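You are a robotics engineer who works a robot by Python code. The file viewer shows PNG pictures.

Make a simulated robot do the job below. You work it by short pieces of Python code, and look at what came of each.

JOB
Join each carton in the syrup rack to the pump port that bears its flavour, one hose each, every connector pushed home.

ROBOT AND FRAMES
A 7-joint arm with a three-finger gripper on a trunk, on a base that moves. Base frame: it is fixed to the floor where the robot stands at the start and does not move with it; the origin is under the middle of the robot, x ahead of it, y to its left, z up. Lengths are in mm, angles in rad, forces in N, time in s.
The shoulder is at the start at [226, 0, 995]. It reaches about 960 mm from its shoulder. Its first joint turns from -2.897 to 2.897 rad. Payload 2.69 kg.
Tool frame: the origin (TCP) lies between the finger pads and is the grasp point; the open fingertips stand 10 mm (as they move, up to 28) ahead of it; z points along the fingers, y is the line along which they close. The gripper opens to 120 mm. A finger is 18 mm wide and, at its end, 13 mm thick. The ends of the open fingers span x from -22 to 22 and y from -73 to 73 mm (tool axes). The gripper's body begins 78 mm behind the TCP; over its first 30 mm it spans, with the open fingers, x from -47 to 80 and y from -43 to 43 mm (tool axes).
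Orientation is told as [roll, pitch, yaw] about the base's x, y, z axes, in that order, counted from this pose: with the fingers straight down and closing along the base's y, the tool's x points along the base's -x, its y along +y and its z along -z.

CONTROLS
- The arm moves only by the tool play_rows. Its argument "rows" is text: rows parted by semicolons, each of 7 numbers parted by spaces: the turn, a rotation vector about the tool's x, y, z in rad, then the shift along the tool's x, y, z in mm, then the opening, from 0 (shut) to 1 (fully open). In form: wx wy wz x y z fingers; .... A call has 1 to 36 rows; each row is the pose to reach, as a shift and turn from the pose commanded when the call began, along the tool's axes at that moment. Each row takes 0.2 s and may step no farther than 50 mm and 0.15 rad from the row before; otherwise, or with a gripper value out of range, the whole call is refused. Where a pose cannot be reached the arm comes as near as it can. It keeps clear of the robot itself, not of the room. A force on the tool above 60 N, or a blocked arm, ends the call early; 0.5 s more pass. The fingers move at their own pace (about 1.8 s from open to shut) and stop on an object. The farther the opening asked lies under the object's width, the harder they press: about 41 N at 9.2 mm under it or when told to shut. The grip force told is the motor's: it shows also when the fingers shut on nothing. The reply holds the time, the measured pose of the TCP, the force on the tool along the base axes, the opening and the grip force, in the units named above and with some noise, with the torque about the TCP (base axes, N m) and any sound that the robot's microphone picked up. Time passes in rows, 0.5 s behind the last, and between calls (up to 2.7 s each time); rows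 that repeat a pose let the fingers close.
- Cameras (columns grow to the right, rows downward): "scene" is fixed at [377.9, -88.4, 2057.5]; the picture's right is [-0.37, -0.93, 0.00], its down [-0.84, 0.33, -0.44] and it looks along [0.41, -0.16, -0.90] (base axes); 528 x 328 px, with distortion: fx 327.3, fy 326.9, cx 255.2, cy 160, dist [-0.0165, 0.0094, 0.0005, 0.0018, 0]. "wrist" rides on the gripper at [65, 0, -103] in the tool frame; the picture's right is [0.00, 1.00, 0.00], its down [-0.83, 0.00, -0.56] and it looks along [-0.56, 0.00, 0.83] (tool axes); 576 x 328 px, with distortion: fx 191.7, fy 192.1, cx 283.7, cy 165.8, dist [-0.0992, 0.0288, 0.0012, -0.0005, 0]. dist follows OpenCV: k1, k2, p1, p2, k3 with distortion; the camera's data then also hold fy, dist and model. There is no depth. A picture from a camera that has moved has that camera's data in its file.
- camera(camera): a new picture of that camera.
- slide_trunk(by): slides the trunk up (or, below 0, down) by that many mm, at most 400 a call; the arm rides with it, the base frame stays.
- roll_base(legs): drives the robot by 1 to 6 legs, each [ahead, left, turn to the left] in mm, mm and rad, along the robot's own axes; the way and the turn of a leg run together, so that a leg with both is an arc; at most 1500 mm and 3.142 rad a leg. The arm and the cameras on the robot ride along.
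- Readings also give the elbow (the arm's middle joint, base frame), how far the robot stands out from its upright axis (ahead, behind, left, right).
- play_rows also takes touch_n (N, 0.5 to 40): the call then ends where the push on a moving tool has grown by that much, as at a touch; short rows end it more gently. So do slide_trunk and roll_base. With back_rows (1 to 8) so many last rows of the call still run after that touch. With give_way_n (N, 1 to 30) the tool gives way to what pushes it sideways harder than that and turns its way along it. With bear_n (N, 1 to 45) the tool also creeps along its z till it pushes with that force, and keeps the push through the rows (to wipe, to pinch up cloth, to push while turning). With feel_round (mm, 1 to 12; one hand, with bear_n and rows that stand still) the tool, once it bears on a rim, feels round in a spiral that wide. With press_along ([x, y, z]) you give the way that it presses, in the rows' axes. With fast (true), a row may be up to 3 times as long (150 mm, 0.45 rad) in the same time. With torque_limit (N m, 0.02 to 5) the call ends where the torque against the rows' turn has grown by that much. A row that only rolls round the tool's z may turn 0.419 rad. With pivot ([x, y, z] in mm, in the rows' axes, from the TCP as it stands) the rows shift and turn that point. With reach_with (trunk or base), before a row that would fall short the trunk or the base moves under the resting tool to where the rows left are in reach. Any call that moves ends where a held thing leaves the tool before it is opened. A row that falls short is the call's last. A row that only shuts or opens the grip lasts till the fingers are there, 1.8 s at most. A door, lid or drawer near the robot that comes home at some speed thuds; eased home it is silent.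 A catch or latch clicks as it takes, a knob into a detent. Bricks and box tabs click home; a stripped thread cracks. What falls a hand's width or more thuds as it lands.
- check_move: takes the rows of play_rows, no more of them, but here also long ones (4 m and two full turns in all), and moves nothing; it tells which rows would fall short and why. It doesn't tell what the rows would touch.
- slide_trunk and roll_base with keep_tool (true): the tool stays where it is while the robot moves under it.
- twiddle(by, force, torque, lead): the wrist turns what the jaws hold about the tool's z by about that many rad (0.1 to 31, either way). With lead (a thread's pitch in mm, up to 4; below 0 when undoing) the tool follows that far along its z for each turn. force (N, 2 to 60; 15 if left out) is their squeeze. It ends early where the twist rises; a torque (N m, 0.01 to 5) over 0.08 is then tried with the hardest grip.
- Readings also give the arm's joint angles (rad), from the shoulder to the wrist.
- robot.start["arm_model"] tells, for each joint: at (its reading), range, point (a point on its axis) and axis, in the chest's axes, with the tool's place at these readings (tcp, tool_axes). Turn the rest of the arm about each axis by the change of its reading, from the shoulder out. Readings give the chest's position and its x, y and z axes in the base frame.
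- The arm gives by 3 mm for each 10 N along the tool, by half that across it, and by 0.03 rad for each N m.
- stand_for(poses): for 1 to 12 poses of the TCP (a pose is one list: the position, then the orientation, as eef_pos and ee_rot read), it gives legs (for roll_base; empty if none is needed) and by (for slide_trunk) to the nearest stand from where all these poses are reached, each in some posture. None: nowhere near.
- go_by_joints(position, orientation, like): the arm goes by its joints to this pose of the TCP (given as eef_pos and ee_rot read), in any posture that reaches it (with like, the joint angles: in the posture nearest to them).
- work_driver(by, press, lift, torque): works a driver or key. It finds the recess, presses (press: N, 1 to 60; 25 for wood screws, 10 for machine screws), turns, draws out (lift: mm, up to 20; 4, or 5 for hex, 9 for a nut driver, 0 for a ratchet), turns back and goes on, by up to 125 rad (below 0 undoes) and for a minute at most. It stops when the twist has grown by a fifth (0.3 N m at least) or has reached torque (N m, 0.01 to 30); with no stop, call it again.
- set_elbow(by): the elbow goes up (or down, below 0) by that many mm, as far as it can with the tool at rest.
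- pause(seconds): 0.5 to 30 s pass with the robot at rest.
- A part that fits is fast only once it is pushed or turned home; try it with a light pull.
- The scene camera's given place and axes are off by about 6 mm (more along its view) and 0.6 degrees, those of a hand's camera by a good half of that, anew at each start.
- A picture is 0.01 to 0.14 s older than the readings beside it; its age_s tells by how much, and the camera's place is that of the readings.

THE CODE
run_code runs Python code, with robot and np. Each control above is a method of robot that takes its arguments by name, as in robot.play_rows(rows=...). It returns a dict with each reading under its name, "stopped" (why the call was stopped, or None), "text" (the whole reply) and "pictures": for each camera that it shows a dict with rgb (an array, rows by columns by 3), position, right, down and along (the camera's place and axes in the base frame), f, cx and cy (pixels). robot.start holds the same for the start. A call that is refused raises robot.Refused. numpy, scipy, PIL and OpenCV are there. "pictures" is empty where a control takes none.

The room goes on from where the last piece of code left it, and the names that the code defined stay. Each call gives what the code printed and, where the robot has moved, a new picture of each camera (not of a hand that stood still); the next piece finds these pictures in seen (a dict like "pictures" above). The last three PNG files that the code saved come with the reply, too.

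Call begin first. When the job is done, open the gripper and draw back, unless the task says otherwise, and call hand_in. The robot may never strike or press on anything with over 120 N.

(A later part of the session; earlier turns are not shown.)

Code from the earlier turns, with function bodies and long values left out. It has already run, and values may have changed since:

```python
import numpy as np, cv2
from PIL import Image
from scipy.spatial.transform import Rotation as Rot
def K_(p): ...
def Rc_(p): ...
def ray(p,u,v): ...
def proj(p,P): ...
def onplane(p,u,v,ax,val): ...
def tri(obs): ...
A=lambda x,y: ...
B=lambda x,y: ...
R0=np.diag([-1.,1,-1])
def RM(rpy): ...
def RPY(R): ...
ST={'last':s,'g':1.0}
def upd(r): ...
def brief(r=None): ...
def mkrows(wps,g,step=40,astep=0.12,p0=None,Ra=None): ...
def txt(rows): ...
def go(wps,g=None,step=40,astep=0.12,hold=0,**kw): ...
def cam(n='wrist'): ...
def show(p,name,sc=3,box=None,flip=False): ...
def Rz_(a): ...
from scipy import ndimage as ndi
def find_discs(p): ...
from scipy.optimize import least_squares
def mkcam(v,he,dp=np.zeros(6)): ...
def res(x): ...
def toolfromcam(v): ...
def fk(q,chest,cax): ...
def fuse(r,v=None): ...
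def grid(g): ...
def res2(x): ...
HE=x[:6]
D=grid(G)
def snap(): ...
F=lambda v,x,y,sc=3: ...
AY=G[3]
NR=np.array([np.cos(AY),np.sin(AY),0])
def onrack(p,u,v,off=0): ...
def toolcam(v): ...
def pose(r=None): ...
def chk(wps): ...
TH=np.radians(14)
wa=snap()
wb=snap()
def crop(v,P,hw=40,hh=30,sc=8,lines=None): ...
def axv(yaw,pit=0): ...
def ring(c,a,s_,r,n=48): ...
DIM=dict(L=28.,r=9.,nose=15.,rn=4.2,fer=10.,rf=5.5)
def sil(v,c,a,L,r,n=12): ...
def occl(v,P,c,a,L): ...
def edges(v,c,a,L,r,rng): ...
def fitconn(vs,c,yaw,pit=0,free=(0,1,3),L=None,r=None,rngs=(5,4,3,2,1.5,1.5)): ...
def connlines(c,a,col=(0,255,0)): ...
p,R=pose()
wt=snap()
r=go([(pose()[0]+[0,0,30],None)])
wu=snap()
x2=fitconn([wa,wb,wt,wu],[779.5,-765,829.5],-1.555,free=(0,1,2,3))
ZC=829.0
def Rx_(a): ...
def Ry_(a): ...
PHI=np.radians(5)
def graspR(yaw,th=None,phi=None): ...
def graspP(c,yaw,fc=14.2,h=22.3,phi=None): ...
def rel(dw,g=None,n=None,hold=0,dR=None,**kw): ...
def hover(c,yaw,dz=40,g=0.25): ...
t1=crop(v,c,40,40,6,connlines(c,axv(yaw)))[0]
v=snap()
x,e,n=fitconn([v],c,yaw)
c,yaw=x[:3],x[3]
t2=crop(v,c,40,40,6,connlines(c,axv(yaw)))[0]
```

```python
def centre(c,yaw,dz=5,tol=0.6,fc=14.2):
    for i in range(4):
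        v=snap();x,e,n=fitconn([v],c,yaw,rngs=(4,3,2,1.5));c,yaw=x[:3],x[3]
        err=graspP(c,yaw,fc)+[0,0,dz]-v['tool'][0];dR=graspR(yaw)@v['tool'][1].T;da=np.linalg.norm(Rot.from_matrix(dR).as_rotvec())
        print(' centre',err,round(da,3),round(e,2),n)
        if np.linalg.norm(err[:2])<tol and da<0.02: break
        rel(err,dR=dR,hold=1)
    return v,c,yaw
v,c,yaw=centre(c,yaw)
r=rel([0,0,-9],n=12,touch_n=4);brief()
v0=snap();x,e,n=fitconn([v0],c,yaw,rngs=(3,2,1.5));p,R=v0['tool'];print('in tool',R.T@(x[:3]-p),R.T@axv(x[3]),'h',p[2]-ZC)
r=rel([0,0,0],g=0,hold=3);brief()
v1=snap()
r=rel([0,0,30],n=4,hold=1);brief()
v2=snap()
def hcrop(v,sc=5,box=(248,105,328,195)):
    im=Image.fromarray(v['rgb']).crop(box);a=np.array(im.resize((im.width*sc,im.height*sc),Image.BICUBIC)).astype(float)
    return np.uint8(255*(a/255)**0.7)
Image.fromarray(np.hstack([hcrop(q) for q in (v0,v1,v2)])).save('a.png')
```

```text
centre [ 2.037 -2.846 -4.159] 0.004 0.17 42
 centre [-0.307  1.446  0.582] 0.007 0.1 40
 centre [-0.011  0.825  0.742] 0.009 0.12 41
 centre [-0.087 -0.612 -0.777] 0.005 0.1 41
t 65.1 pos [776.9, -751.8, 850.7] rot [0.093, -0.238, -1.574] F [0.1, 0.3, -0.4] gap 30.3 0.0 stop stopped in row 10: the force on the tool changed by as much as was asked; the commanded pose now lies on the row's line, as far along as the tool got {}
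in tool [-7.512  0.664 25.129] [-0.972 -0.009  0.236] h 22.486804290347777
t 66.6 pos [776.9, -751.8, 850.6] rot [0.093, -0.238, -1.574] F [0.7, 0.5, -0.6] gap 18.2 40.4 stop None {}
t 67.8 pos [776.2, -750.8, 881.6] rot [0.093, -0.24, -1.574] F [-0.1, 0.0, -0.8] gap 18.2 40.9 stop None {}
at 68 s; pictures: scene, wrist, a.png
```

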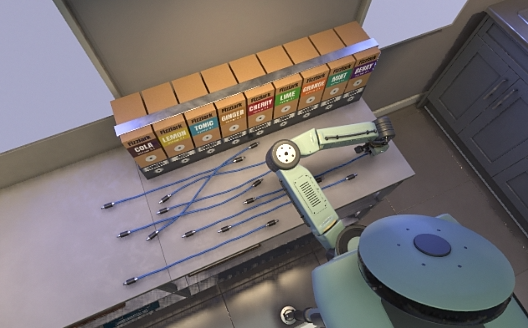

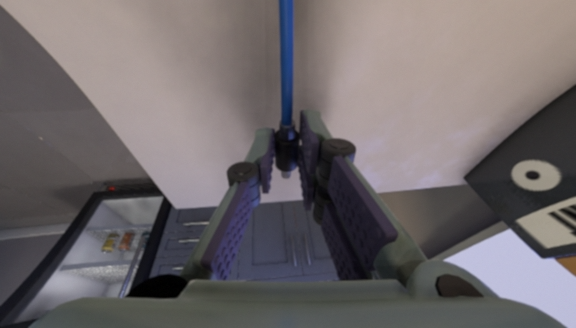

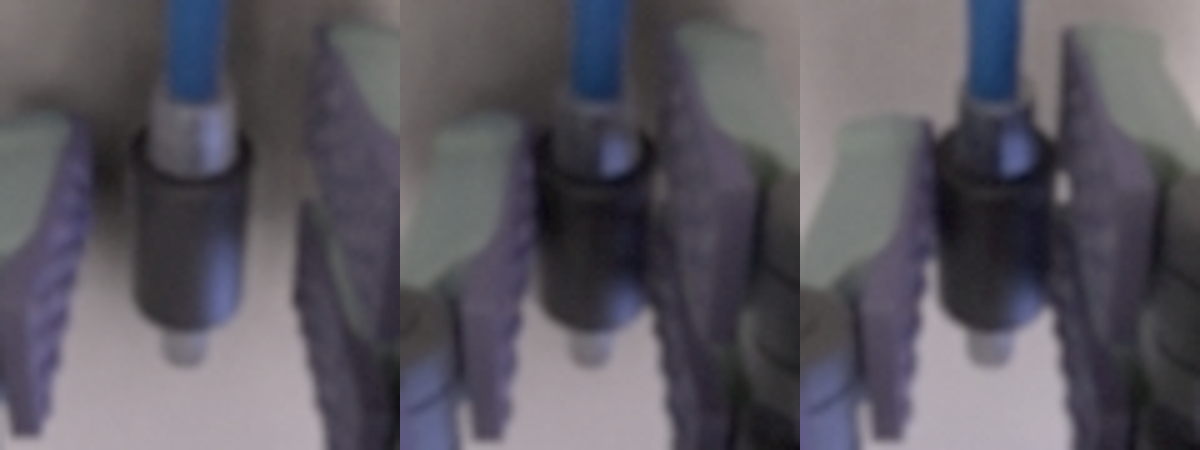

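```python
EY=np.array([-np.sin(AY),np.cos(AY),0]);EZ=np.array([0,0,1.])
PLUG=set()
def holes(v):
    lum=v['rgb'].astype(float).mean(2);out=[]
    cc=(D-v['position'])@Rc_(v)
    for j in range(18):
        if j in PLUG or cc[j,2]<20 or np.hypot(cc[j,0],cc[j,1])/cc[j,2]>1.5: continue
        # rectify a patch of the rack face
        t=np.arange(-16,16.01,0.5);Y,Z=np.meshgrid(t,t)
        P=D[j]+Y.reshape(-1,1)*EY+Z.reshape(-1,1)*EZ;uv=proj(v,P)
        if uv[:,0].min()<1 or uv[:,0].max()>574 or uv[:,1].min()<1 or uv[:,1].max()>326: continue
        I=ndi.map_coordinates(lum,[uv[:,1],uv[:,0]],order=1).reshape(Y.shape)
        rr=np.hypot(Y,Z)[14:-14,14:-14];k=(rr<3.5)/(rr<3.5).sum()-((rr>6.5)&(rr<9))/((rr>6.5)&(rr<9)).sum()
        sc=-cv2.filter2D(I,-1,k);sc[np.hypot(Y,Z)>6]=-1e9;iy,ix=np.unravel_index(sc.argmax(),sc.shape);y0,z0=Y[iy,ix],Z[iy,ix]
        for it in range(3):
            r_=np.hypot(Y-y0,Z-z0);rg=I[(r_>7)&(r_<8.5)];wht=np.median(rg)
            wv=np.clip(wht*0.88-I,0,None)*(r_<7);
            if wv.sum()<=0: break
            y0,z0=(wv*Y).sum()/wv.sum(),(wv*Z).sum()/wv.sum()
        if wv.sum()<=0 or rg.min()<0.72*wht or wht<70 or I[np.hypot(Y-y0,Z-z0)<2].mean()>0.6*wht: continue
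        out.append((j,proj(v,D[j]+y0*EY+z0*EZ),(round(y0,1),round(z0,1))))
    return out
def locate(v,verbose=False):
    H=holes(v)
    if not H: return v,H
    def f(d):
        q=mkcam(v,HE,d);return np.r_[np.ravel([(proj(q,D[j])-uv)/0.12 for j,uv,_ in H]),d[:3]/0.8,d[3:]/0.002]
    so=least_squares(f,np.zeros(6),loss='soft_l1',x_scale=[1,1,1,.002,.002,.002]);d=so.x
    q=mkcam(v,HE,d);q['tool']=(v['tool'][0]+d[:3],Rot.from_rotvec(d[3:]).as_matrix()@v['tool'][1])
    if verbose: print(' holes',[(j,o) for j,_,o in H],'corr',d[:3],d[3:]*1000,'res',np.abs(so.fun[:-6]).max()*0.12)
    return q,H
HELD={'c':np.array([-7.5,0,25.1]),'a':np.array([-0.972,0,0.236])}
def tipT(): return HELD['c']+HELD['a']/np.linalg.norm(HELD['a'])*29
def insR(): 
    th=np.arctan2(HELD['a'][2],-HELD['a'][0]); return graspR(AY,th=th)
def insP(j,so): return D[j]-NR*so-insR()@tipT()
wp=[((790,-790,905),None),((860,-830,905),graspR(-0.9)),((930,-815,900),graspR(-0.2)),(insP(8,25),insR())]
print(chk(wp))
r=go(wp,step=20,astep=0.08,hold=2);brief();print(r['joint angles'],r['elbow'])
v=snap();q,H=locate(v,True)
p,R=q['tool'];print('tip-hole',(p+R@tipT()-D[8])@np.array([NR,EY,EZ]).T)
Image.fromarray(np.hstack([hcrop(q_,box=(248,105,328,215)) for q_ in (v2,v)])).save('a.png')
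```

```text
every row is in reach
t 73.3 pos [972.5, -810.2, 889.8] rot [0.088, -0.237, 0.006] F [-0.1, 0.4, -0.4] gap 18.2 40.6 stop None {}
[0.12, 1.854, 1.765, 1.176, -1.653, -1.524, -1.295] [777.8, -497.9, 1127.8]
 holes [(6, (np.float64(-0.1), np.float64(1.5))), (7, (np.float64(0.5), np.float64(1.2))), (8, (np.float64(1.2), np.float64(1.2)))] corr [-0.724 -1.177 -0.591] [-1.178  0.259  0.106] res 0.04147144303030359
tip-hole [-26.854  -0.831   0.98 ]
at 73 s; pictures: scene, wrist, a.png
```

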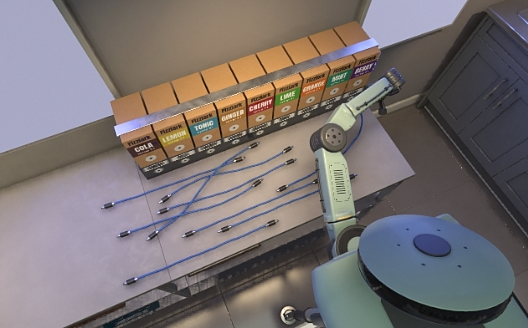

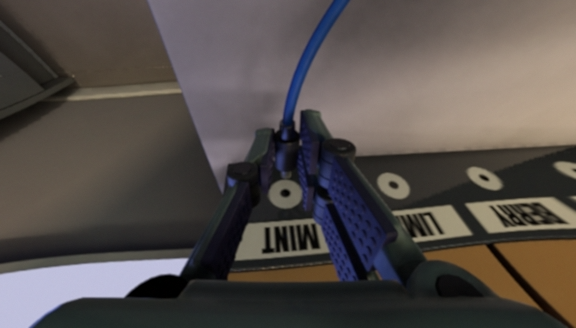

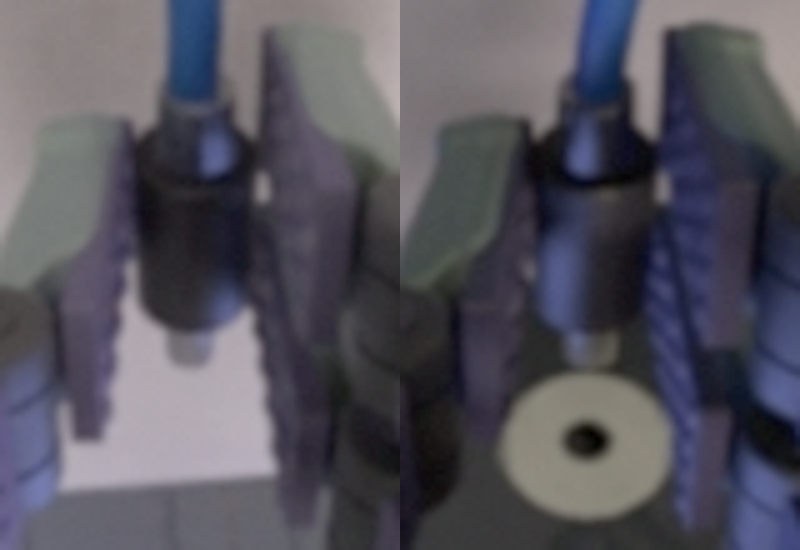

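```python
RK=np.array([NR,EY,EZ])
def align(j,so,tol=0.3,nmax=5,vb=False):
    for i in range(nmax):
        v=snap();q,H=locate(v,vb);p,R=q['tool']
        e=RK@(D[j]-NR*so-(p+R@tipT()));dR=insR()@R.T;da=Rot.from_matrix(dR).as_rotvec()
        print(' align',e,'rot',da*1000,[h[0] for h in H])
        if np.hypot(e[1],e[2])<tol and abs(e[0])<1.5 and np.linalg.norm(da)<0.015: break
        if i==nmax-1: break
        if np.linalg.norm(da)>0.012: rel(RK.T@e-(dR@R-R)@tipT(),dR=dR,hold=1)
        else: rel(RK.T@e*(0.8 if np.linalg.norm(e)<2 else 1),hold=1)
    return q,e
def heldlines(q):
    p,R=q['tool'];c=p+R@HELD['c'];a=R@HELD['a'];a=a/np.linalg.norm(a)
    return [(ring(c,a,14,9),(0,255,0)),(ring(c,a,-14,9),(0,255,0)),(ring(c,a,28.5,3.7),(255,0,0))]
def heldcrop(q,j=None,sc=8):
    p,R=q['tool'];L=heldlines(q)
    if j is not None: L=L+[(ring(D[j],NR,0,4.5),(0,255,255))]
    t=crop(q,p+R@(HELD['c']+HELD['a']*10),30,42,sc)[0];t=np.uint8(255*(t/255.)**0.7)
    t2=crop(dict(q,rgb=np.uint8(255*(q['rgb']/255.)**0.7)),p+R@(HELD['c']+HELD['a']*10),30,42,sc,L)[0]
    return t,t2
q,e=align(8,8,vb=True)
Image.fromarray(np.hstack(heldcrop(q,8))).save('a.png')
```

```text
holes [(6, (np.float64(-0.1), np.float64(1.5))), (7, (np.float64(0.5), np.float64(1.2))), (8, (np.float64(1.2), np.float64(1.2)))] corr [-0.751 -1.184 -0.587] [-1.137  0.26   0.02 ] res 0.04509517006323449
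 align [18.881  0.84  -0.984] rot [3.262 0.807 2.611] [6, 7, 8]
 holes [(6, (np.float64(-0.3), np.float64(1.2))), (7, (np.float64(0.5), np.float64(1.2)))] corr [-0.615 -1.244 -0.595] [0.142 0.223 0.823] res 0.038845739777571
 align [-0.222 -0.511  1.08 ] rot [1.925 0.043 1.848] [6, 7]
 holes [(6, (np.float64(1.0), np.float64(0.2))), (7, (np.float64(1.1), np.float64(-0.1)))] corr [ 0.314 -0.81  -0.018] [-0.953 -0.059  0.592] res 0.04405201828768668
 align [-0.488  0.592 -0.039] rot [2.672 0.567 2.77 ] [6, 7]
 holes [(6, (np.float64(0.7), np.float64(0.4))), (7, (np.float64(0.9), np.float64(0.2)))] corr [ 0.107 -0.855 -0.17 ] [-0.75   0.018  0.63 ] res 0.033161804037007414
 align [-0.427  0.429  0.302] rot [2.543 0.119 2.384] [6, 7]
 holes [(6, (np.float64(0.6), np.float64(0.4))), (7, (np.float64(0.9), np.float64(0.2)))] corr [ 0.094 -0.832 -0.15 ] [-0.665  0.016  0.627] res 0.031310962634734096
 align [-0.415  0.471  0.279] rot [2.459 0.145 2.389] [6, 7]
at 76 s; pictures: scene, wrist, a.png
```

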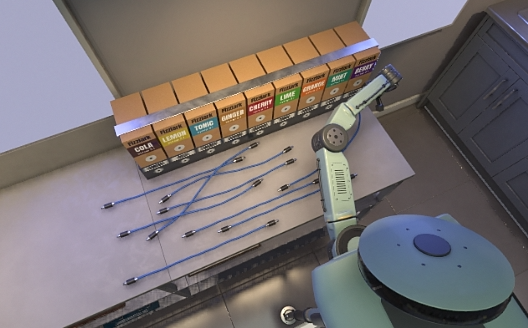

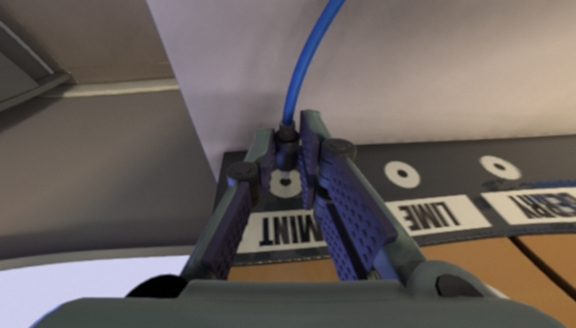

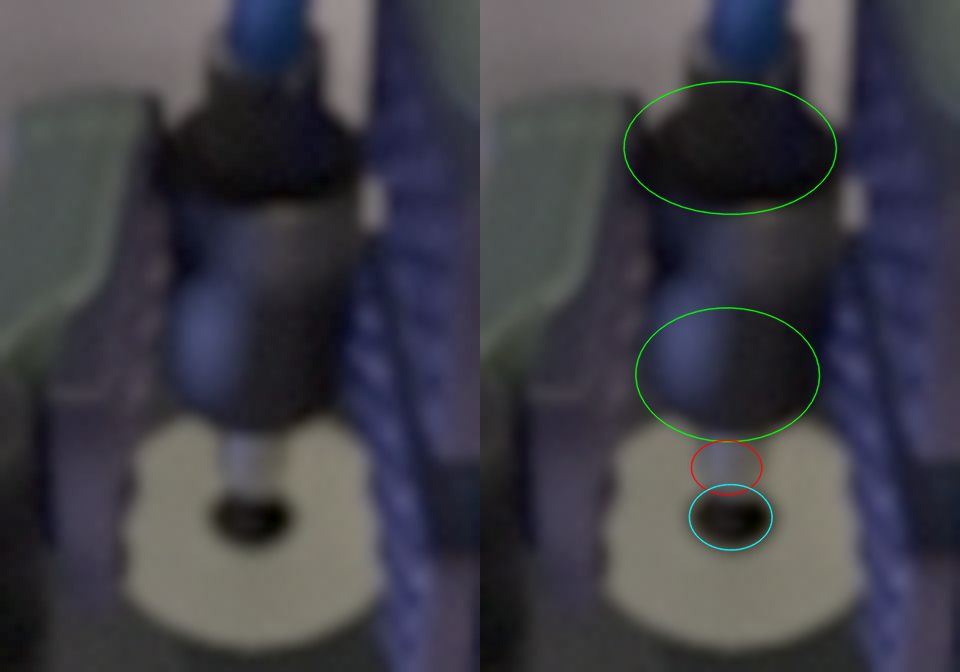

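```python
HELD['c'][1]=0.45
def depth(j,show=True):
    v=snap();q,H=locate(v);p,R=q['tool'];e=RK@(p+R@tipT()-D[j]);r=ST['last']
    if show: print(' tip',e,'F',RK@np.array(r['force']),'T',r['torque'],'gap',r['finger_gap'],[l for l in r['text'].split('\n') if 'stopped' in l or 'sound' in l or 'heard' in l or 'click' in l])
    return q,e
r=rel(NR*23,n=23,touch_n=5);print(r['text']);q,e=depth(8)
Image.fromarray(np.hstack(heldcrop(q,8,6))).save('a.png')
```

```text
t: 79.8
eef_pos: [1006.4, -808.2, 888.3]
ee_rot: [0.085, -0.241, 0.004]
force: [2.3, -1.0, -0.7]
torque: [-0.02, -0.01, -0.11]
finger_gap: 18.2
grasp_force: 40.6
joint angles: [0.162, 1.826, 1.78, 1.026, -1.641, -1.515, -1.187]
elbow: [775.9, -511.3, 1119.3]
joints allow a turn about the tool's z of: [4.189, -1.745]
trunk travel left (down, up): [-611.0, 2.0]
robot x, y, heading: [210.3, -421.3, -0.008]
stands out: [825.0, 306.0, 306.0, 457.0]
chest position: [335.6, -419.0, 1035.3]
chest axes: [[1.0, -0.0048, -0.0003], [0.0048, 1.0, 0.0002], [0.0003, -0.0002, 1.0]]
stopped in row 17: the force on the tool changed by as much as was asked; the commanded pose now lies on the row's line, as far along as the tool got
 tip [ 7.774 -0.252 -0.476] F [ 2.269 -1.069 -0.7  ] T [-0.02, -0.01, -0.11] gap 18.2 ["stopped in row 17: the force on the tool changed by as much as was asked; the commanded pose now lies on the row's line, as far along as the tool got"]
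at 80 s; pictures: scene, wrist, a.png
```

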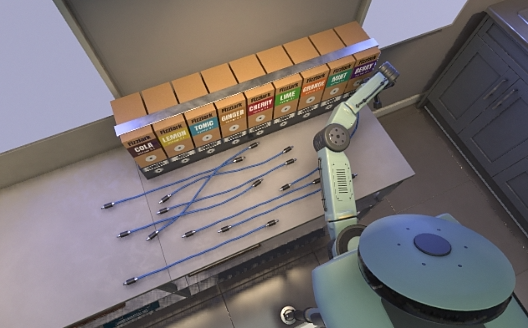

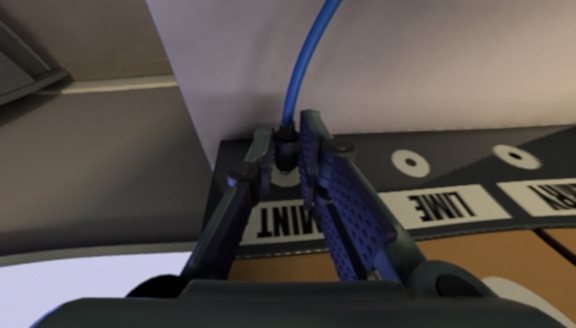

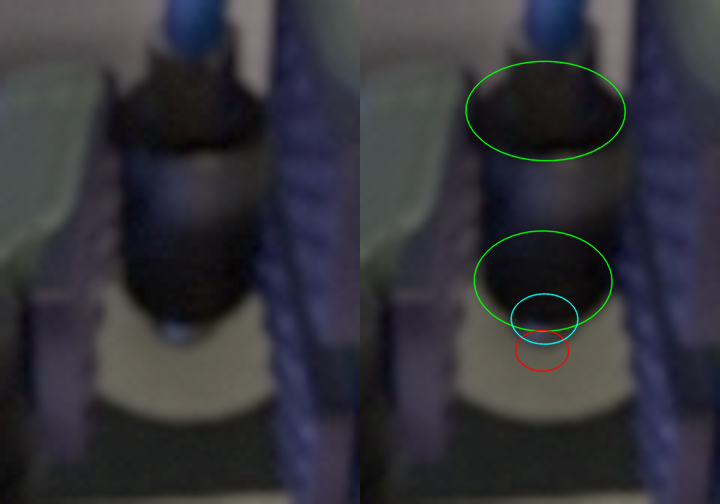

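```python
r=rel(NR*11,n=14,touch_n=20);print(r['text']);q,e=depth(8)
Image.fromarray(np.hstack(heldcrop(q,8,6))).save('a.png')
```

```text
t: 82.8
eef_pos: [1010.8, -809.2, 887.9]
ee_rot: [0.09, -0.223, 0.007]
force: [-12.5, 3.0, -2.2]
torque: [0.08, 0.39, 0.13]
finger_gap: 18.2
grasp_force: 41.2
joint angles: [0.187, 1.812, 1.777, 0.963, -1.648, -1.536, -1.15]
elbow: [774.5, -520.2, 1114.3]
joints allow a turn about the tool's z of: [4.014, -1.745]
trunk travel left (down, up): [-611.0, 2.0]
robot x, y, heading: [210.2, -421.2, -0.008]
stands out: [830.0, 306.0, 306.0, 460.0]
chest position: [335.2, -418.1, 1034.5]
chest axes: [[1.0, -0.0049, 0.0006], [0.0049, 1.0, -0.0001], [-0.0006, 0.0001, 1.0]]
 tip [11.583 -0.315 -0.688] F [-12.404   3.374  -2.2  ] T [0.08, 0.39, 0.13] gap 18.2 []
at 83 s; pictures: scene, wrist, a.png
```

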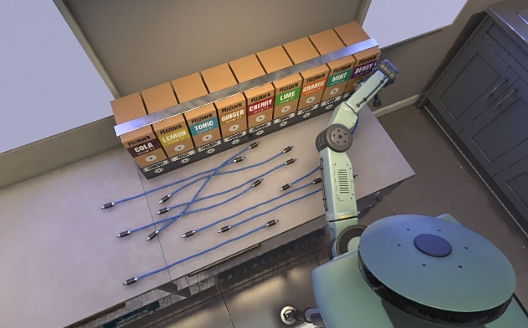

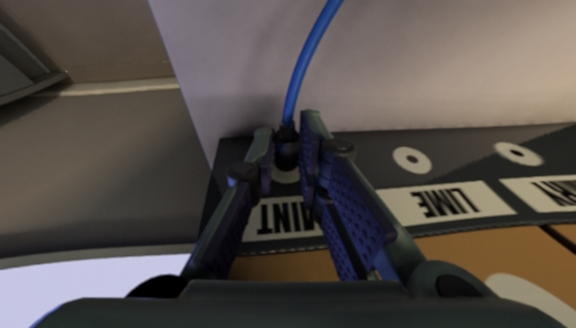

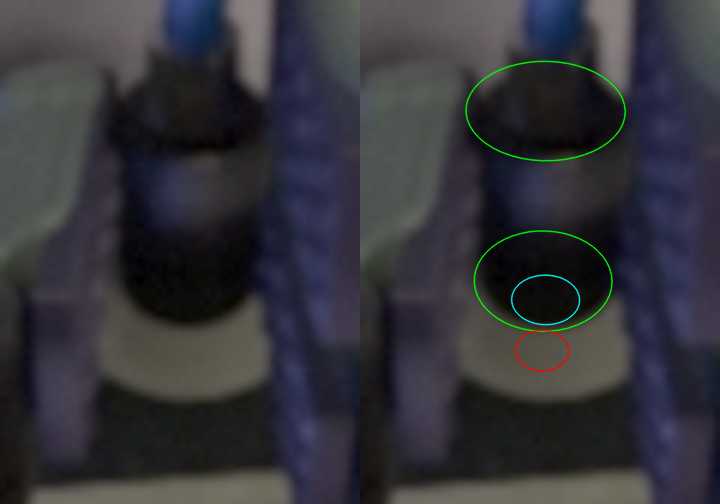

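```python
for i in range(4):
    r=rel(NR*3,n=4,hold=1);q,e=depth(8)
    print([l for l in r['text'].split('\n')[-3:]], r['ee_rot'])
    if -np.array(r['force'])@NR>22: break
Image.fromarray(np.hstack(heldcrop(q,8,6))).save('a.png')
```

```text
tip [14.832 -0.566 -0.467] F [-10.25    1.809  -1.7  ] T [0.06, 0.3, 0.12] gap 18.2 ['heard: snap']
['chest position: [335.3, -418.2, 1034.5]', 'chest axes: [[1.0, -0.0049, 0.0005], [0.0049, 1.0, 0.0], [-0.0005, 0.0, 1.0]]', 'heard: snap'] [0.088, -0.224, 0.009]
 tip [15.183 -0.316 -0.778] F [-18.432   5.856   1.   ] T [0.04, 0.37, 0.29] gap 18.2 []
['stands out: [833.0, 306.0, 306.0, 461.0]', 'chest position: [334.8, -418.0, 1034.6]', 'chest axes: [[1.0, -0.0049, 0.0012], [0.0049, 1.0, -0.0003], [-0.0012, 0.0003, 1.0]]'] [0.09, -0.219, 0.013]
 tip [15.076 -0.425 -0.793] F [-25.165   4.858  -1.7  ] T [0.05, 0.52, 0.38] gap 18.2 []
['stands out: [834.0, 306.0, 306.0, 461.0]', 'chest position: [335.1, -419.3, 1036.2]', 'chest axes: [[1.0, -0.0051, 0.0016], [0.0051, 1.0, -0.0002], [-0.0016, 0.0002, 1.0]]'] [0.093, -0.21, 0.013]
at 86 s; pictures: scene, wrist, a.png
```

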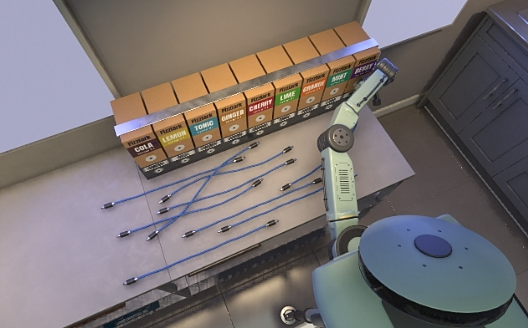

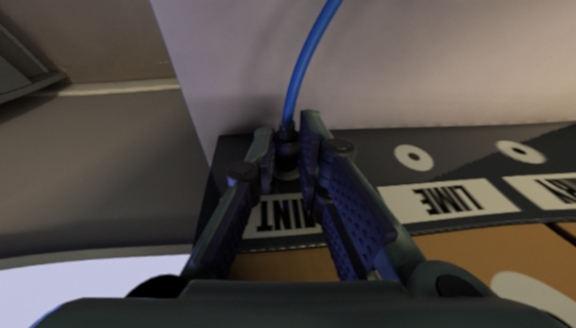

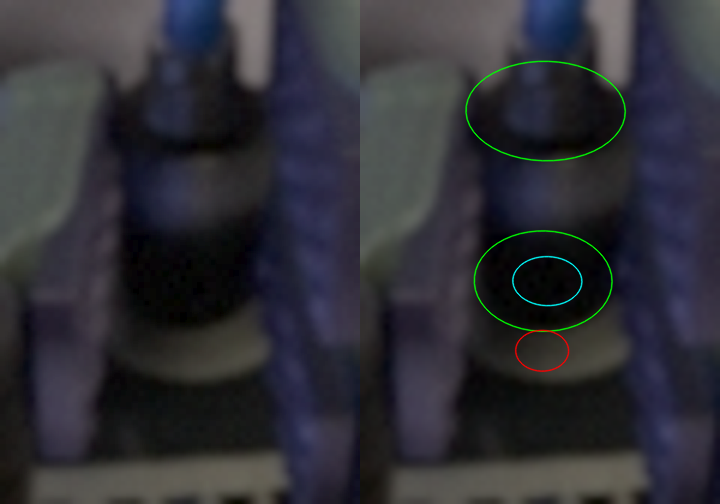

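```python
def fN(): return float(np.array(ST['last']['force'])@NR)
r=rel(-NR*9,n=6,hold=2);q,e=depth(8)
for i in range(4):
    r=rel(-NR*2,n=2,hold=2);q,e=depth(8)
    if fN()>4: break
r=rel(NR*fN()*0.4,n=2,hold=2);q,e=depth(8)
r=rel([0,0,0],g=0.27,hold=2);brief()
va=snap()
r=rel(-NR*25+[0,0,45],n=4,hold=1);brief()
PLUG.add(8)
vb=snap();qb,_=locate(vb)
c=D[8]-NR*14
Image.fromarray(np.hstack([hcrop(va),crop(qb,c,40,45,5,connlines(c,NR))[0]])).save('a.png')
```

```text
tip [15.217 -0.31  -0.636] F [-3.208 -0.204 -0.9  ] T [0.08, 0.05, 0.14] gap 18.2 []
 tip [15.17  -0.389 -0.573] F [-0.309 -0.291 -0.6  ] T [0.05, 0.05, 0.08] gap 18.2 []
 tip [15.17  -0.337 -0.692] F [ 2.142 -1.965  0.6  ] T [0.04, 0.0, 0.03] gap 18.2 []
 tip [14.406 -0.72  -0.209] F [10.257 -4.91  -2.7  ] T [-0.06, -0.15, -0.19] gap 18.2 []
 tip [14.619 -0.533 -0.518] F [-2.181  0.666 -1.5  ] T [0.0, 0.1, 0.0] gap 18.2 []
t 92.5 pos [1013.4, -809.5, 887.5] rot [0.083, -0.239, 0.009] F [-2.1, -2.1, -0.3] gap 32.4 0.1 stop None {}
t 93.9 pos [989.3, -808.6, 934.0] rot [0.087, -0.241, 0.009] F [0.9, 0.5, -0.1] gap 32.8 0.0 stop None {}
at 94 s; pictures: scene, wrist, a.png
```

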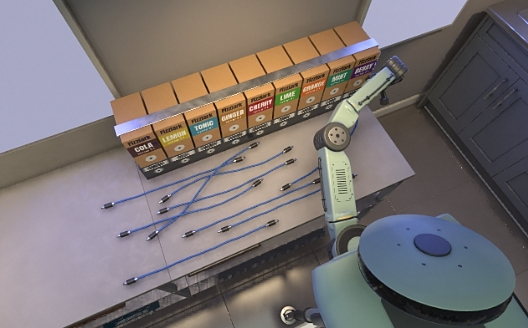

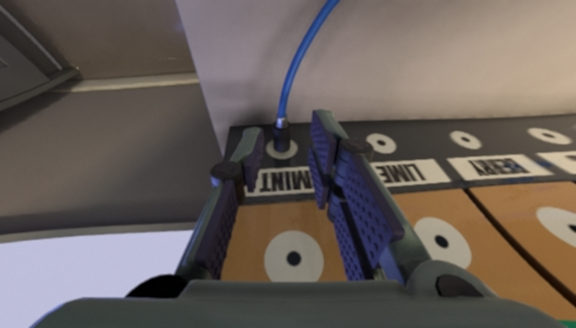

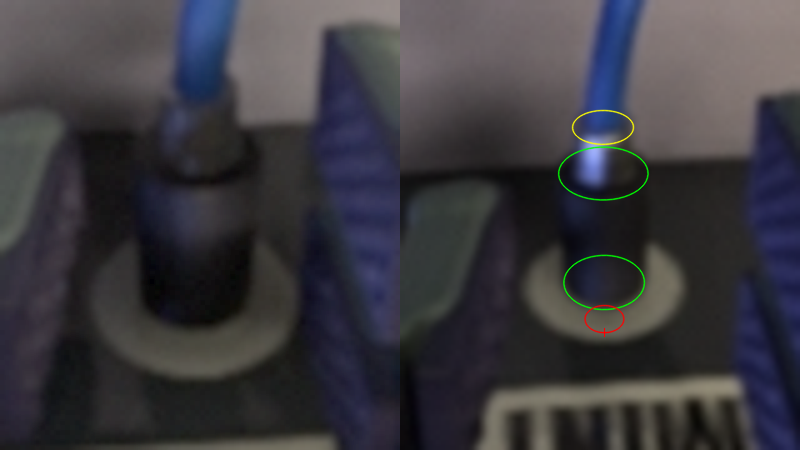

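```python
go([(insP(8,-13.5)+[0,0,12],insR())],hold=1)
q,e=align(8,-13.8,tol=0.6,nmax=4)
r=rel([0,0,0],g=0,hold=2);q,e=depth(8)
for i in range(5):
    r=rel(NR*2.5,n=3,hold=1);q,e=depth(8)
    if fN()<-17: break
def unload(tol=2.5):
    for i in range(5):
        f=fN()
        if f>-tol: break
        rel(NR*(f+1)*0.33,n=3,hold=2)
unload();q,e=depth(8)
r=rel([0,0,0],g=0.27,hold=2)
r=rel(-NR*25+[0,0,45],n=4,hold=0)
r=go([((880,-800,1050),None),((720,-760,1100),RM([0,-0.1,0.03]))]);brief()
def sceneshow(name='a.png',box=(90,90,420,300),sc=4):
    p=cam('scene');show(p,name,sc,box);return p
S=sceneshow()
```

```text
align [ -0.06   -1.314 -11.747] rot [ 1.982 -7.129  0.497] [6, 7]
 align [-0.389  1.494  0.926] rot [ 0.479 -4.121  2.192] [6, 7]
 align [-0.861  0.302  0.81 ] rot [ 0.909 -4.045  1.715] [6, 7]
 align [ 0.001 -0.146  0.829] rot [ 1.03  -4.14   1.931] [6, 7]
 tip [13.451 -0.233 -0.584] F [-0.43  -0.988  0.8  ] T [0.01, 0.03, -0.05] gap 17.9 []
 tip [13.454 -0.278 -0.585] F [-6.119  2.785  0.3  ] T [0.05, 0.08, 0.09] gap 17.9 []
 tip [14.281 -0.071 -0.936] F [-10.62   2.82   0.3 ] T [0.06, 0.21, 0.15] gap 17.9 []
 tip [14.772 -0.329 -0.793] F [-13.958   4.922   0.2  ] T [0.12, 0.26, 0.22] gap 17.9 []
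 tip [15.143 -0.196 -0.978] F [-21.08    7.637  -0.1  ] T [0.13, 0.31, 0.2] gap 17.9 []
 tip [14.503 -0.642 -0.464] F [ 2.542 -1.977 -0.4  ] T [-0.04, -0.03, -0.07] gap 17.9 []
t 110.7 pos [720.2, -759.2, 1100.0] rot [-0.005, -0.104, 0.028] F [-0.7, 0.3, -0.3] gap 32.6 0.1 stop None {}
at 111 s; pictures: scene, wrist, a.png
```

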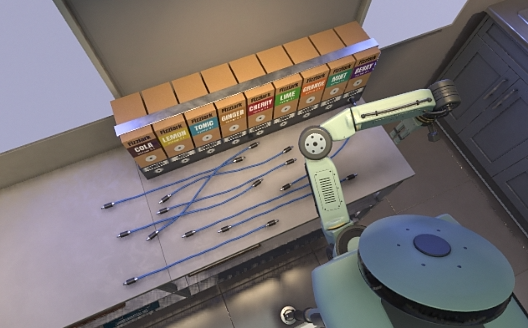

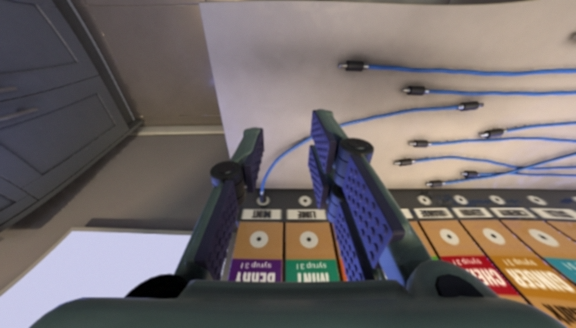

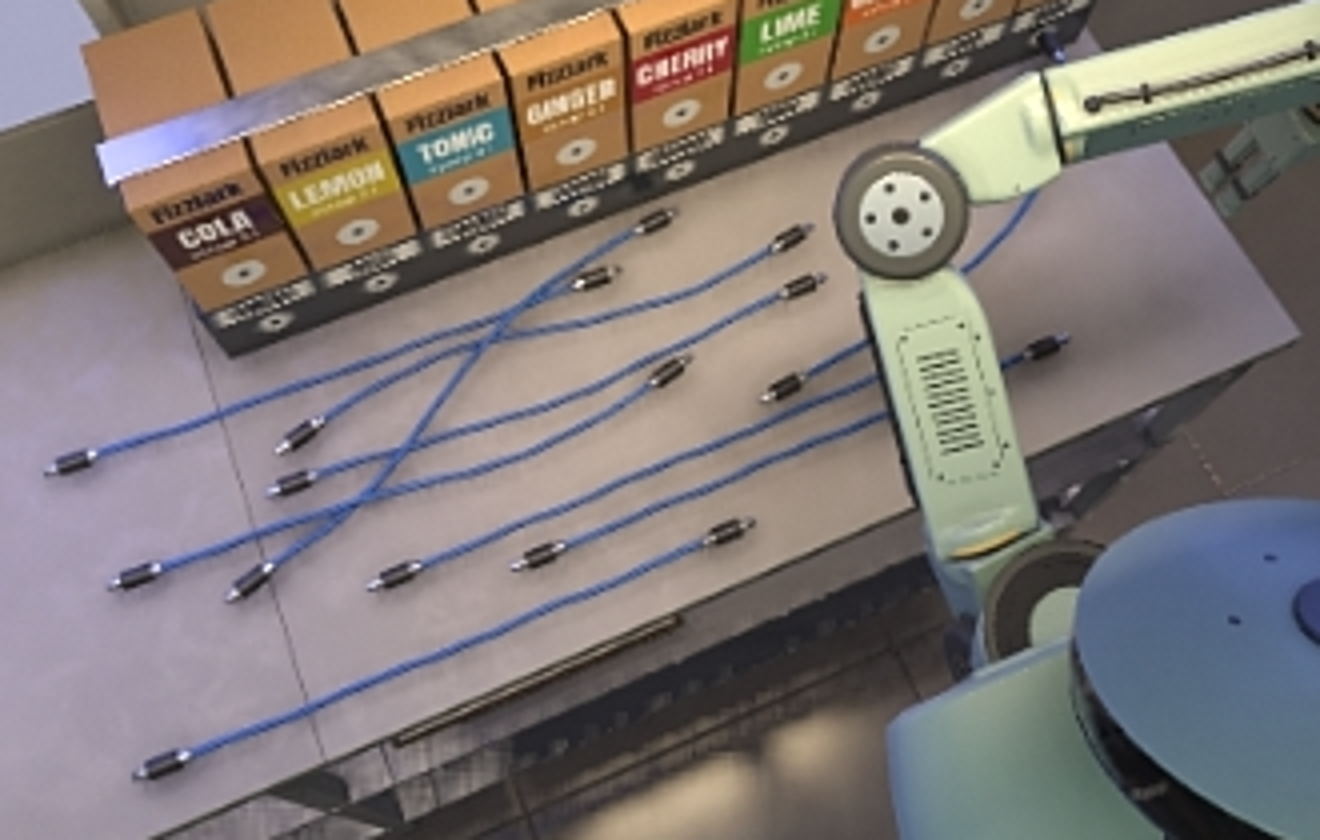

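```python
def coarse(v,c,yaw,rad=14,dy=0.3):
    lum=np.sqrt(ndi.gaussian_filter(v['rgb'].astype(float).max(2),0.7));best=None
    I=np.array([[s_,t,0] for s_ in(-10,-5,0,5,10) for t in(-5,0,5)],float)
    O=np.array([[s_,t,0] for s_ in(-9,0,9) for t in(-13,13)]+[[24,t,0] for t in(-7,7)]+[[-24,t,0] for t in(-9,9)],float)
    g=np.array([[a,b,0] for a in np.arange(-rad,rad+.1,2) for b in np.arange(-rad,rad+.1,2)])
    for y in yaw+np.linspace(-dy,dy,7):
        def smp(Q):
            P=(np.array(c)+g[:,None]+(Q@Rz_(y).T)[None]).reshape(-1,3);uv=proj(v,P);return ndi.map_coordinates(lum,[uv[:,1],uv[:,0]],order=1,mode='nearest').reshape(len(g),-1).mean(1)
        sc=smp(O)-smp(I);k=sc.argmax()
        if best is None or sc[k]>best[0]: best=(sc[k],np.array(c)+g[k],y)
    return best[1],best[2]
def travel(wps,**kw):
    t=chk(wps)
    if 'every row' not in t: raise RuntimeError(t)
    rows=mkrows(wps,ST['g'],kw.get('step',40),kw.get('astep',0.12))
    if len(rows)+kw.get('hold',0)<=36: r=go(wps,**kw)
    else:
        k=len(wps)//2;assert k>0;travel(wps[:k],**{a:b for a,b in kw.items() if a!='hold'});return travel(wps[k:],**kw)
    if r['stopped']: brief();raise RuntimeError(r['stopped'])
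    return r
def hover(xy,yaw,dz=55,via=(),g=0.24,name='a.png'):
    c=np.array([xy[0],xy[1],ZC]);ST['g']=g
    travel(list(via)+[(graspP(c,yaw)+[0,0,dz]-axv(yaw)*5,graspR(yaw))],hold=1);v=snap()
    c,yaw=coarse(v,c,yaw);x,e,n=fitconn([v],c,yaw,rngs=(3,2,1.5,1.5));print('fit',x[:4],round(e,2),n,'q',ST['last']['joint angles'],'elbow',ST['last']['elbow'])
    c,yaw=x[:3],x[3];a=axv(yaw);l=np.cross(EZ,a);z=-EZ*8
    fp=lambda x0,x1,y0,y1:(np.array([c+z+a*s_+l*t for s_,t in[(x0,y0),(x1,y0),(x1,y1),(x0,y1),(x0,y0)]]),(255,0,255))
    Image.fromarray(crop(v,c,70,55,4,connlines(c,a)+[fp(-30,14,14,28),fp(-17,1,-14,-28)])[0]).save(name)
    return c,yaw
def centre(c,yaw,dz=5,tol=0.8,fc=14.2):
    for i in range(4):
        v=snap();x,e,n=fitconn([v],c,yaw,rngs=(4,3,2,1.5));c,yaw=x[:3],x[3]
        err=graspP(c,yaw,fc)+[0,0,dz]-v['tool'][0];dR=graspR(yaw)@v['tool'][1].T;da=np.linalg.norm(Rot.from_matrix(dR).as_rotvec())
        if (np.linalg.norm(err[:2])<tol and da<0.02 and abs(err[2])<2.5) or i==3: break
        rel(err*(0.7 if np.linalg.norm(err)<4 else 1),dR=dR if da>0.015 else None,hold=1)
    print(' centre',i,err,round(da,3),round(e,2),n)
    assert e<0.4 and n>22,'poor fit'
    return v,c,yaw
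def grab(c,yaw,fc=14.8):
    r=go([(graspP(c,yaw,fc)+[0,0,22],graspR(yaw))],hold=0)
    r=go([(graspP(c,yaw,fc)+[0,0,12],graspR(yaw))],hold=1,step=5,touch_n=5)
    assert not r['stopped'],r['stopped']
    v,c,yaw=centre(c,yaw,dz=11,fc=fc)
    r=rel([0,0,-16],n=16,touch_n=4);v0=snap();p,R=v0['tool'];h=p[2]-ZC
    x,e,n=fitconn([v0],[c[0],c[1],p[2]-22.4 if abs(h-22.4)<2 else ZC],yaw,rngs=(3,2,1.5));cT,aT=R.T@(x[:3]-p),R.T@axv(x[3])
    print(' h',round(h,1),'in tool',cT,aT,'f',round(cT@aT,1),round(e,2),n,bool(r['stopped']))
    assert abs(h-22.4)<2,'touched at wrong height'
    r=rel([0,0,0],g=0,hold=2);v1=snap()
    aT[1]=0;HELD.update(c=np.array([cT[0],0.45,cT[2]]),a=aT/np.linalg.norm(aT),v0=v0,v1=v1)
    print(' gap',r['finger_gap'],r['grasp_force']);assert 16<r['finger_gap']<20
    r=rel([0,0,30],n=3)
    return c,yaw
def heard(r=None): return [l for l in (r or ST['last'])['text'].split('\n') if 'heard' in l]
def approach(j):
    q,e=align(j,16,tol=0.8,nmax=3);q,e=align(j,7,tol=0.45,nmax=4)
    t,t2=heldcrop(q,j,6);t0=heldcrop(HELD['v1'],None,6)[1]
    Image.fromarray(np.hstack([t0,t,t2])).save('a.png')
def seat(j):
    r=rel(NR*17,n=17,touch_n=5);q,e=depth(j)
    if e[0]<4.5:
        rel(-NR*(e[0]+7),n=3);print('NOT ENTERED');return False
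    snapd=False
    r=rel(NR*(19-e[0]),n=10,hold=1);snapd|=bool(heard());q,e=depth(j)
    for i in range(6):
        if fN()<-17 and e[0]>14 or fN()<-27: break
        r=rel(NR*2.5,n=3,hold=1);snapd|=bool(heard());q,e=depth(j)
    for i in range(4):
        f=fN()
        if f>-5: break
        rel(NR*(f+2)*0.25,n=3,hold=2)
    q,e=depth(j);print('snap',snapd)
    return snapd
def release(j,back=25,up=50):
    r=rel([0,0,0],g=0.26,hold=2);PLUG.add(j)
    r=rel(-NR*back+[0,0,up],n=4,hold=1);qb,_=locate(snap());c=D[j]-NR*14
    Image.fromarray(crop(qb,c,45,40,4,connlines(c,NR))[0]).save('b.png');brief()
c,yaw=hover((836,-274),-1.25,via=[((780,-500,1050),graspR(-0.8))])
```

```text
fit [ 835.418 -276.644  829.      -1.305] 0.11 42 q [-1.52, 1.403, 1.192, 2.093, -1.7, -1.742, 0.675] elbow [490.6, -63.3, 985.6]
at 114 s; pictures: scene, wrist, a.png
```

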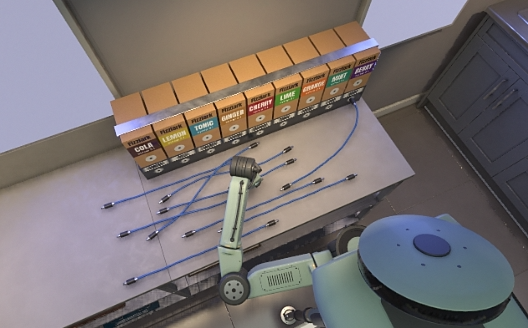

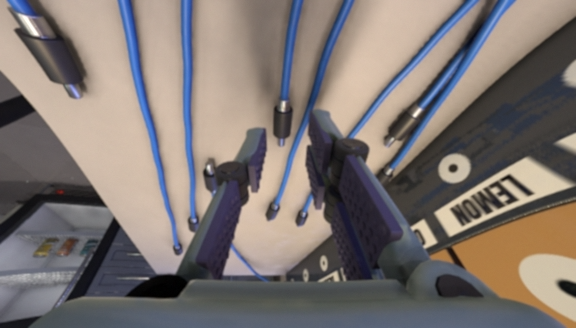

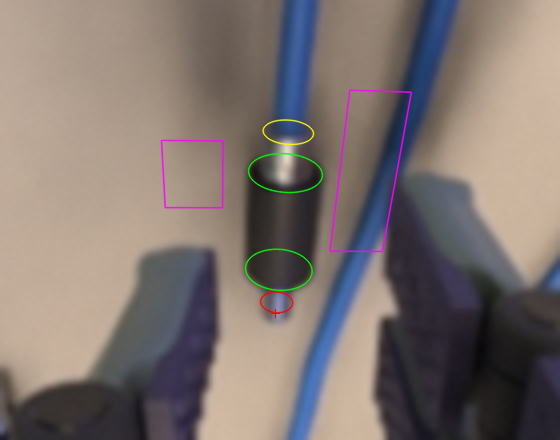

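```python
def nudge(c,yaw,soff,lmove,gap=20,loff=0,smove=0):
    a=axv(yaw);l=np.cross(EZ,a);P=graspP(c,yaw)+a*soff+l*loff
    go([(P+[0,0,25],graspR(yaw))],gap/120,hold=2)
    go([(P+[0,0,13],graspR(yaw))],hold=1);rel((P-pose()[0])*[1,1,0],hold=1)
    r=rel([0,0,-18],n=18,touch_n=4);h=pose()[0][2]-ZC;print(' nudge h',round(h,1));assert h<25
    rel([0,0,1.5],hold=0);r=rel(l*lmove+a*smove,n=6,touch_n=8);print(' ',r['stopped'],r['force'])
    rel(-l*np.sign(lmove)*3+[0,0,1]);rel([0,0,45],n=3)
nudge(c,yaw,-36,-30)
c,yaw=hover((c-np.cross(EZ,axv(yaw))*22)[:2],yaw)
```

```text
nudge h 22.4
  None [0.3, 0.7, 0.4]
numpy/_core/fromnumeric.py:3860: RuntimeWarning: Mean of empty slice.
  return _methods._mean(a, axis=axis, dtype=dtype,
numpy/_core/_methods.py:144: RuntimeWarning: invalid value encountered in scalar divide
  ret = ret.dtype.type(ret / rcount)
fit [ 822.19  -296.422  829.      -1.205] nan 0 q [-1.562, 1.45, 1.222, 2.152, -1.758, -1.691, 0.703] elbow [472.1, -59.5, 1007.0]
at 125 s; pictures: scene, wrist, a.png
```

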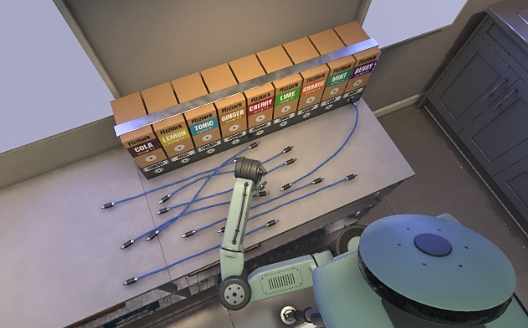

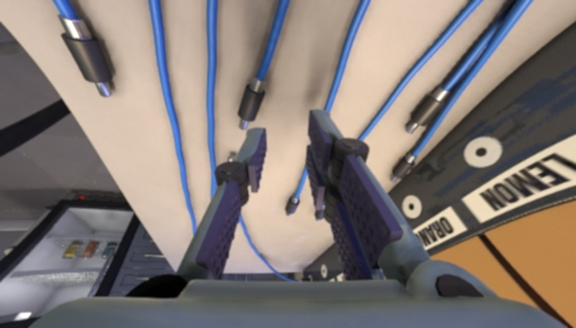

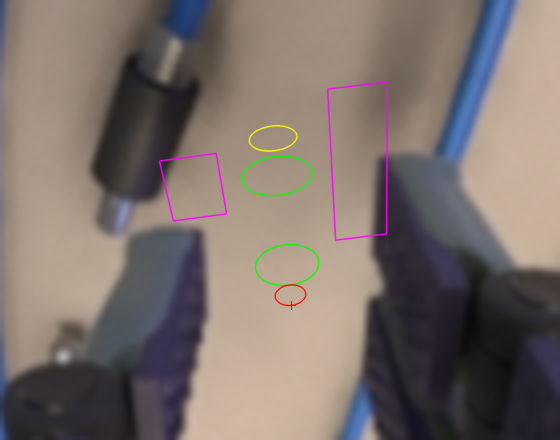

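```python
def frompx(v,rear,tip):
    a=onplane(v,*rear,2,ZC);b=onplane(v,*tip,2,ZC);return ((a+b)/2)[:2],np.arctan2(*(b-a)[[1,0]])
xy,yaw=frompx(snap(),(259,82),(244,124));print(xy,yaw)
c,yaw=hover(xy,yaw)
```

```text
[ 785.238 -280.071] -1.71930644125989
fit [ 784.54  -278.686  829.      -1.732] 0.1 42 q [-1.593, 1.457, 1.239, 2.115, -1.845, -1.735, 1.162] elbow [464.9, -61.5, 1010.2]
at 126 s; pictures: scene, wrist, a.png
```

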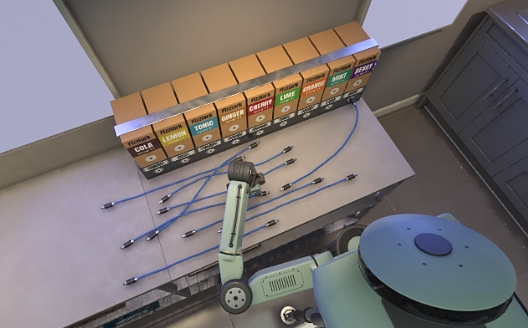

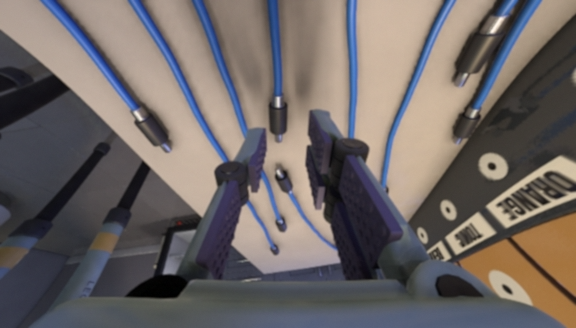

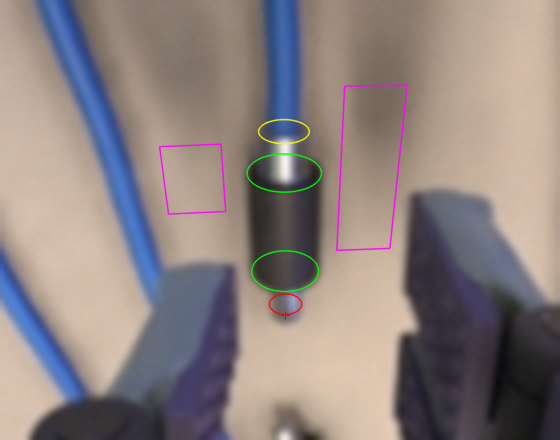

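```python
grab(c,yaw)
travel([((835,-370,900),graspR(-1.45)),((850,-560,900),graspR(-1.35)),((890,-690,900),graspR(-0.8)),((940,-705,895),graspR(-0.2)),(insP(7,22),insR())],step=25,astep=0.08,hold=1);brief()
approach(7)
```

```text
centre 3 [-1.045 -1.035 -0.544] 0.006 0.09 42
 h 23.9 in tool [-8.402 -0.342 25.271] [-0.97  -0.003  0.244] f 14.3 0.1 42 True
 gap 18.0 41.0
t 142.0 pos [974.2, -699.8, 885.7] rot [0.093, -0.239, 0.011] F [0.1, -0.1, -0.1] gap 18.0 41.3 stop None {}
 align [3.959 1.06  2.689] rot [-2.188 -5.858 -2.127] [5, 6, 7]
 align [ 0.257  0.124 -0.639] rot [-1.944 -5.443 -1.117] [5, 6, 7]
 align [ 9.248  0.117 -0.63 ] rot [-1.939 -5.444 -1.113] [5, 6, 7]
 align [1.126 0.255 0.01 ] rot [-2.005 -5.314 -0.283] [5, 6, 7]
at 143 s; pictures: scene, wrist, a.png
```

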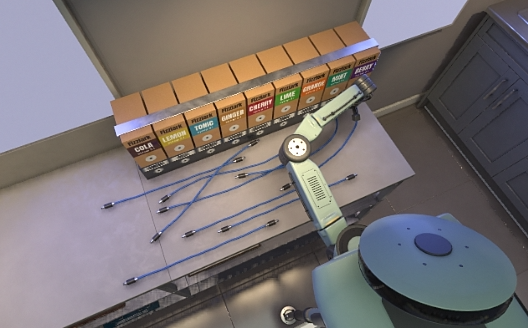

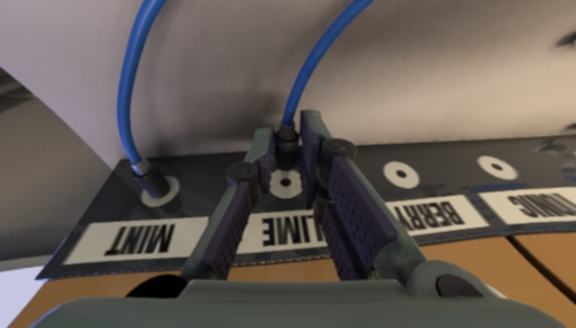

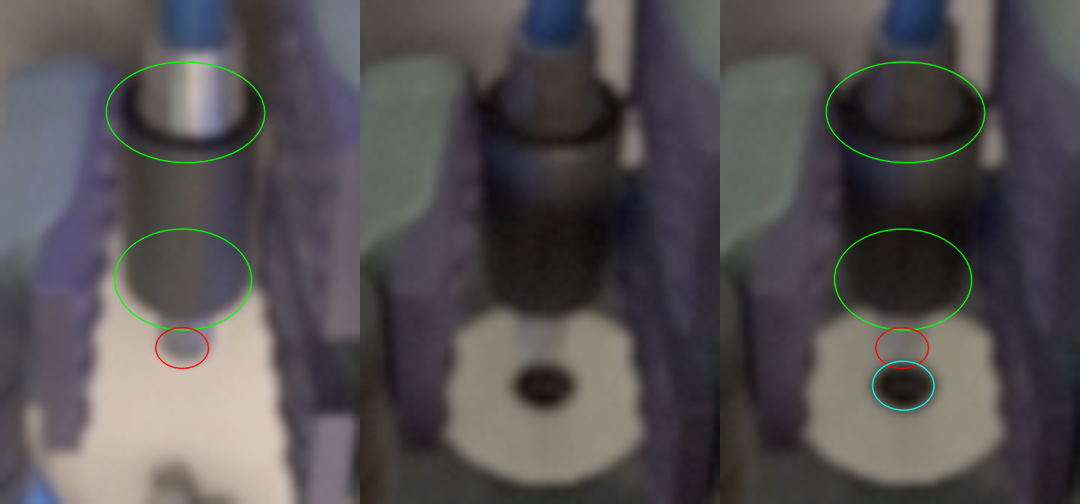

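```python
vn=snap()
for v_ in (HELD['v0'],HELD['v1'],vn): print(v_['tool'][0],v_['r']['force'])
def prof(v):
    a=v['rgb'].astype(float).mean(2);return a
T=[heldcrop(v_,None,7)[1] for v_ in (HELD['v0'],HELD['v1'],v0,v1)]
Image.fromarray(np.hstack(T)).save('a.png')
def rimrows(v):
    a=v['rgb'].astype(float).mean(2)[160:180,284:289].mean(1);g=np.gradient(a);k=g.argmax();return 160+k+0.5*(g[k-1]-g[k+1])/(g[k-1]-2*g[k]+g[k+1])
print([round(rimrows(v_),2) for v_ in (HELD['v0'],HELD['v1'],vn,v0,v1,v2)])
```

```text
[ 784.944 -264.105  852.94 ] [0.3, -0.6, -0.4]
[ 785.04  -264.207  853.208] [0.4, -0.1, 4.8]
[ 987.248 -699.762  888.345] [-0.6, 0.1, 0.5]
Traceback (most recent call last):
  File "code30", line 10, in <module>
    print([round(rimrows(v_),2) for v_ in (HELD['v0'],HELD['v1'],vn,v0,v1,v2)])
                 ~~~~~~~^^^^
  File "code30", line 9, in rimrows
    a=v['rgb'].astype(float).mean(2)[160:180,284:289].mean(1);g=np.gradient(a);k=g.argmax();return 160+k+0.5*(g[k-1]-g[k+1])/(g[k-1]-2*g[k]+g[k+1])
                                                                                                                     ~^^^^^
IndexError: index 20 is out of bounds for axis 0 with size 20
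at 143 s; pictures: a.png
```

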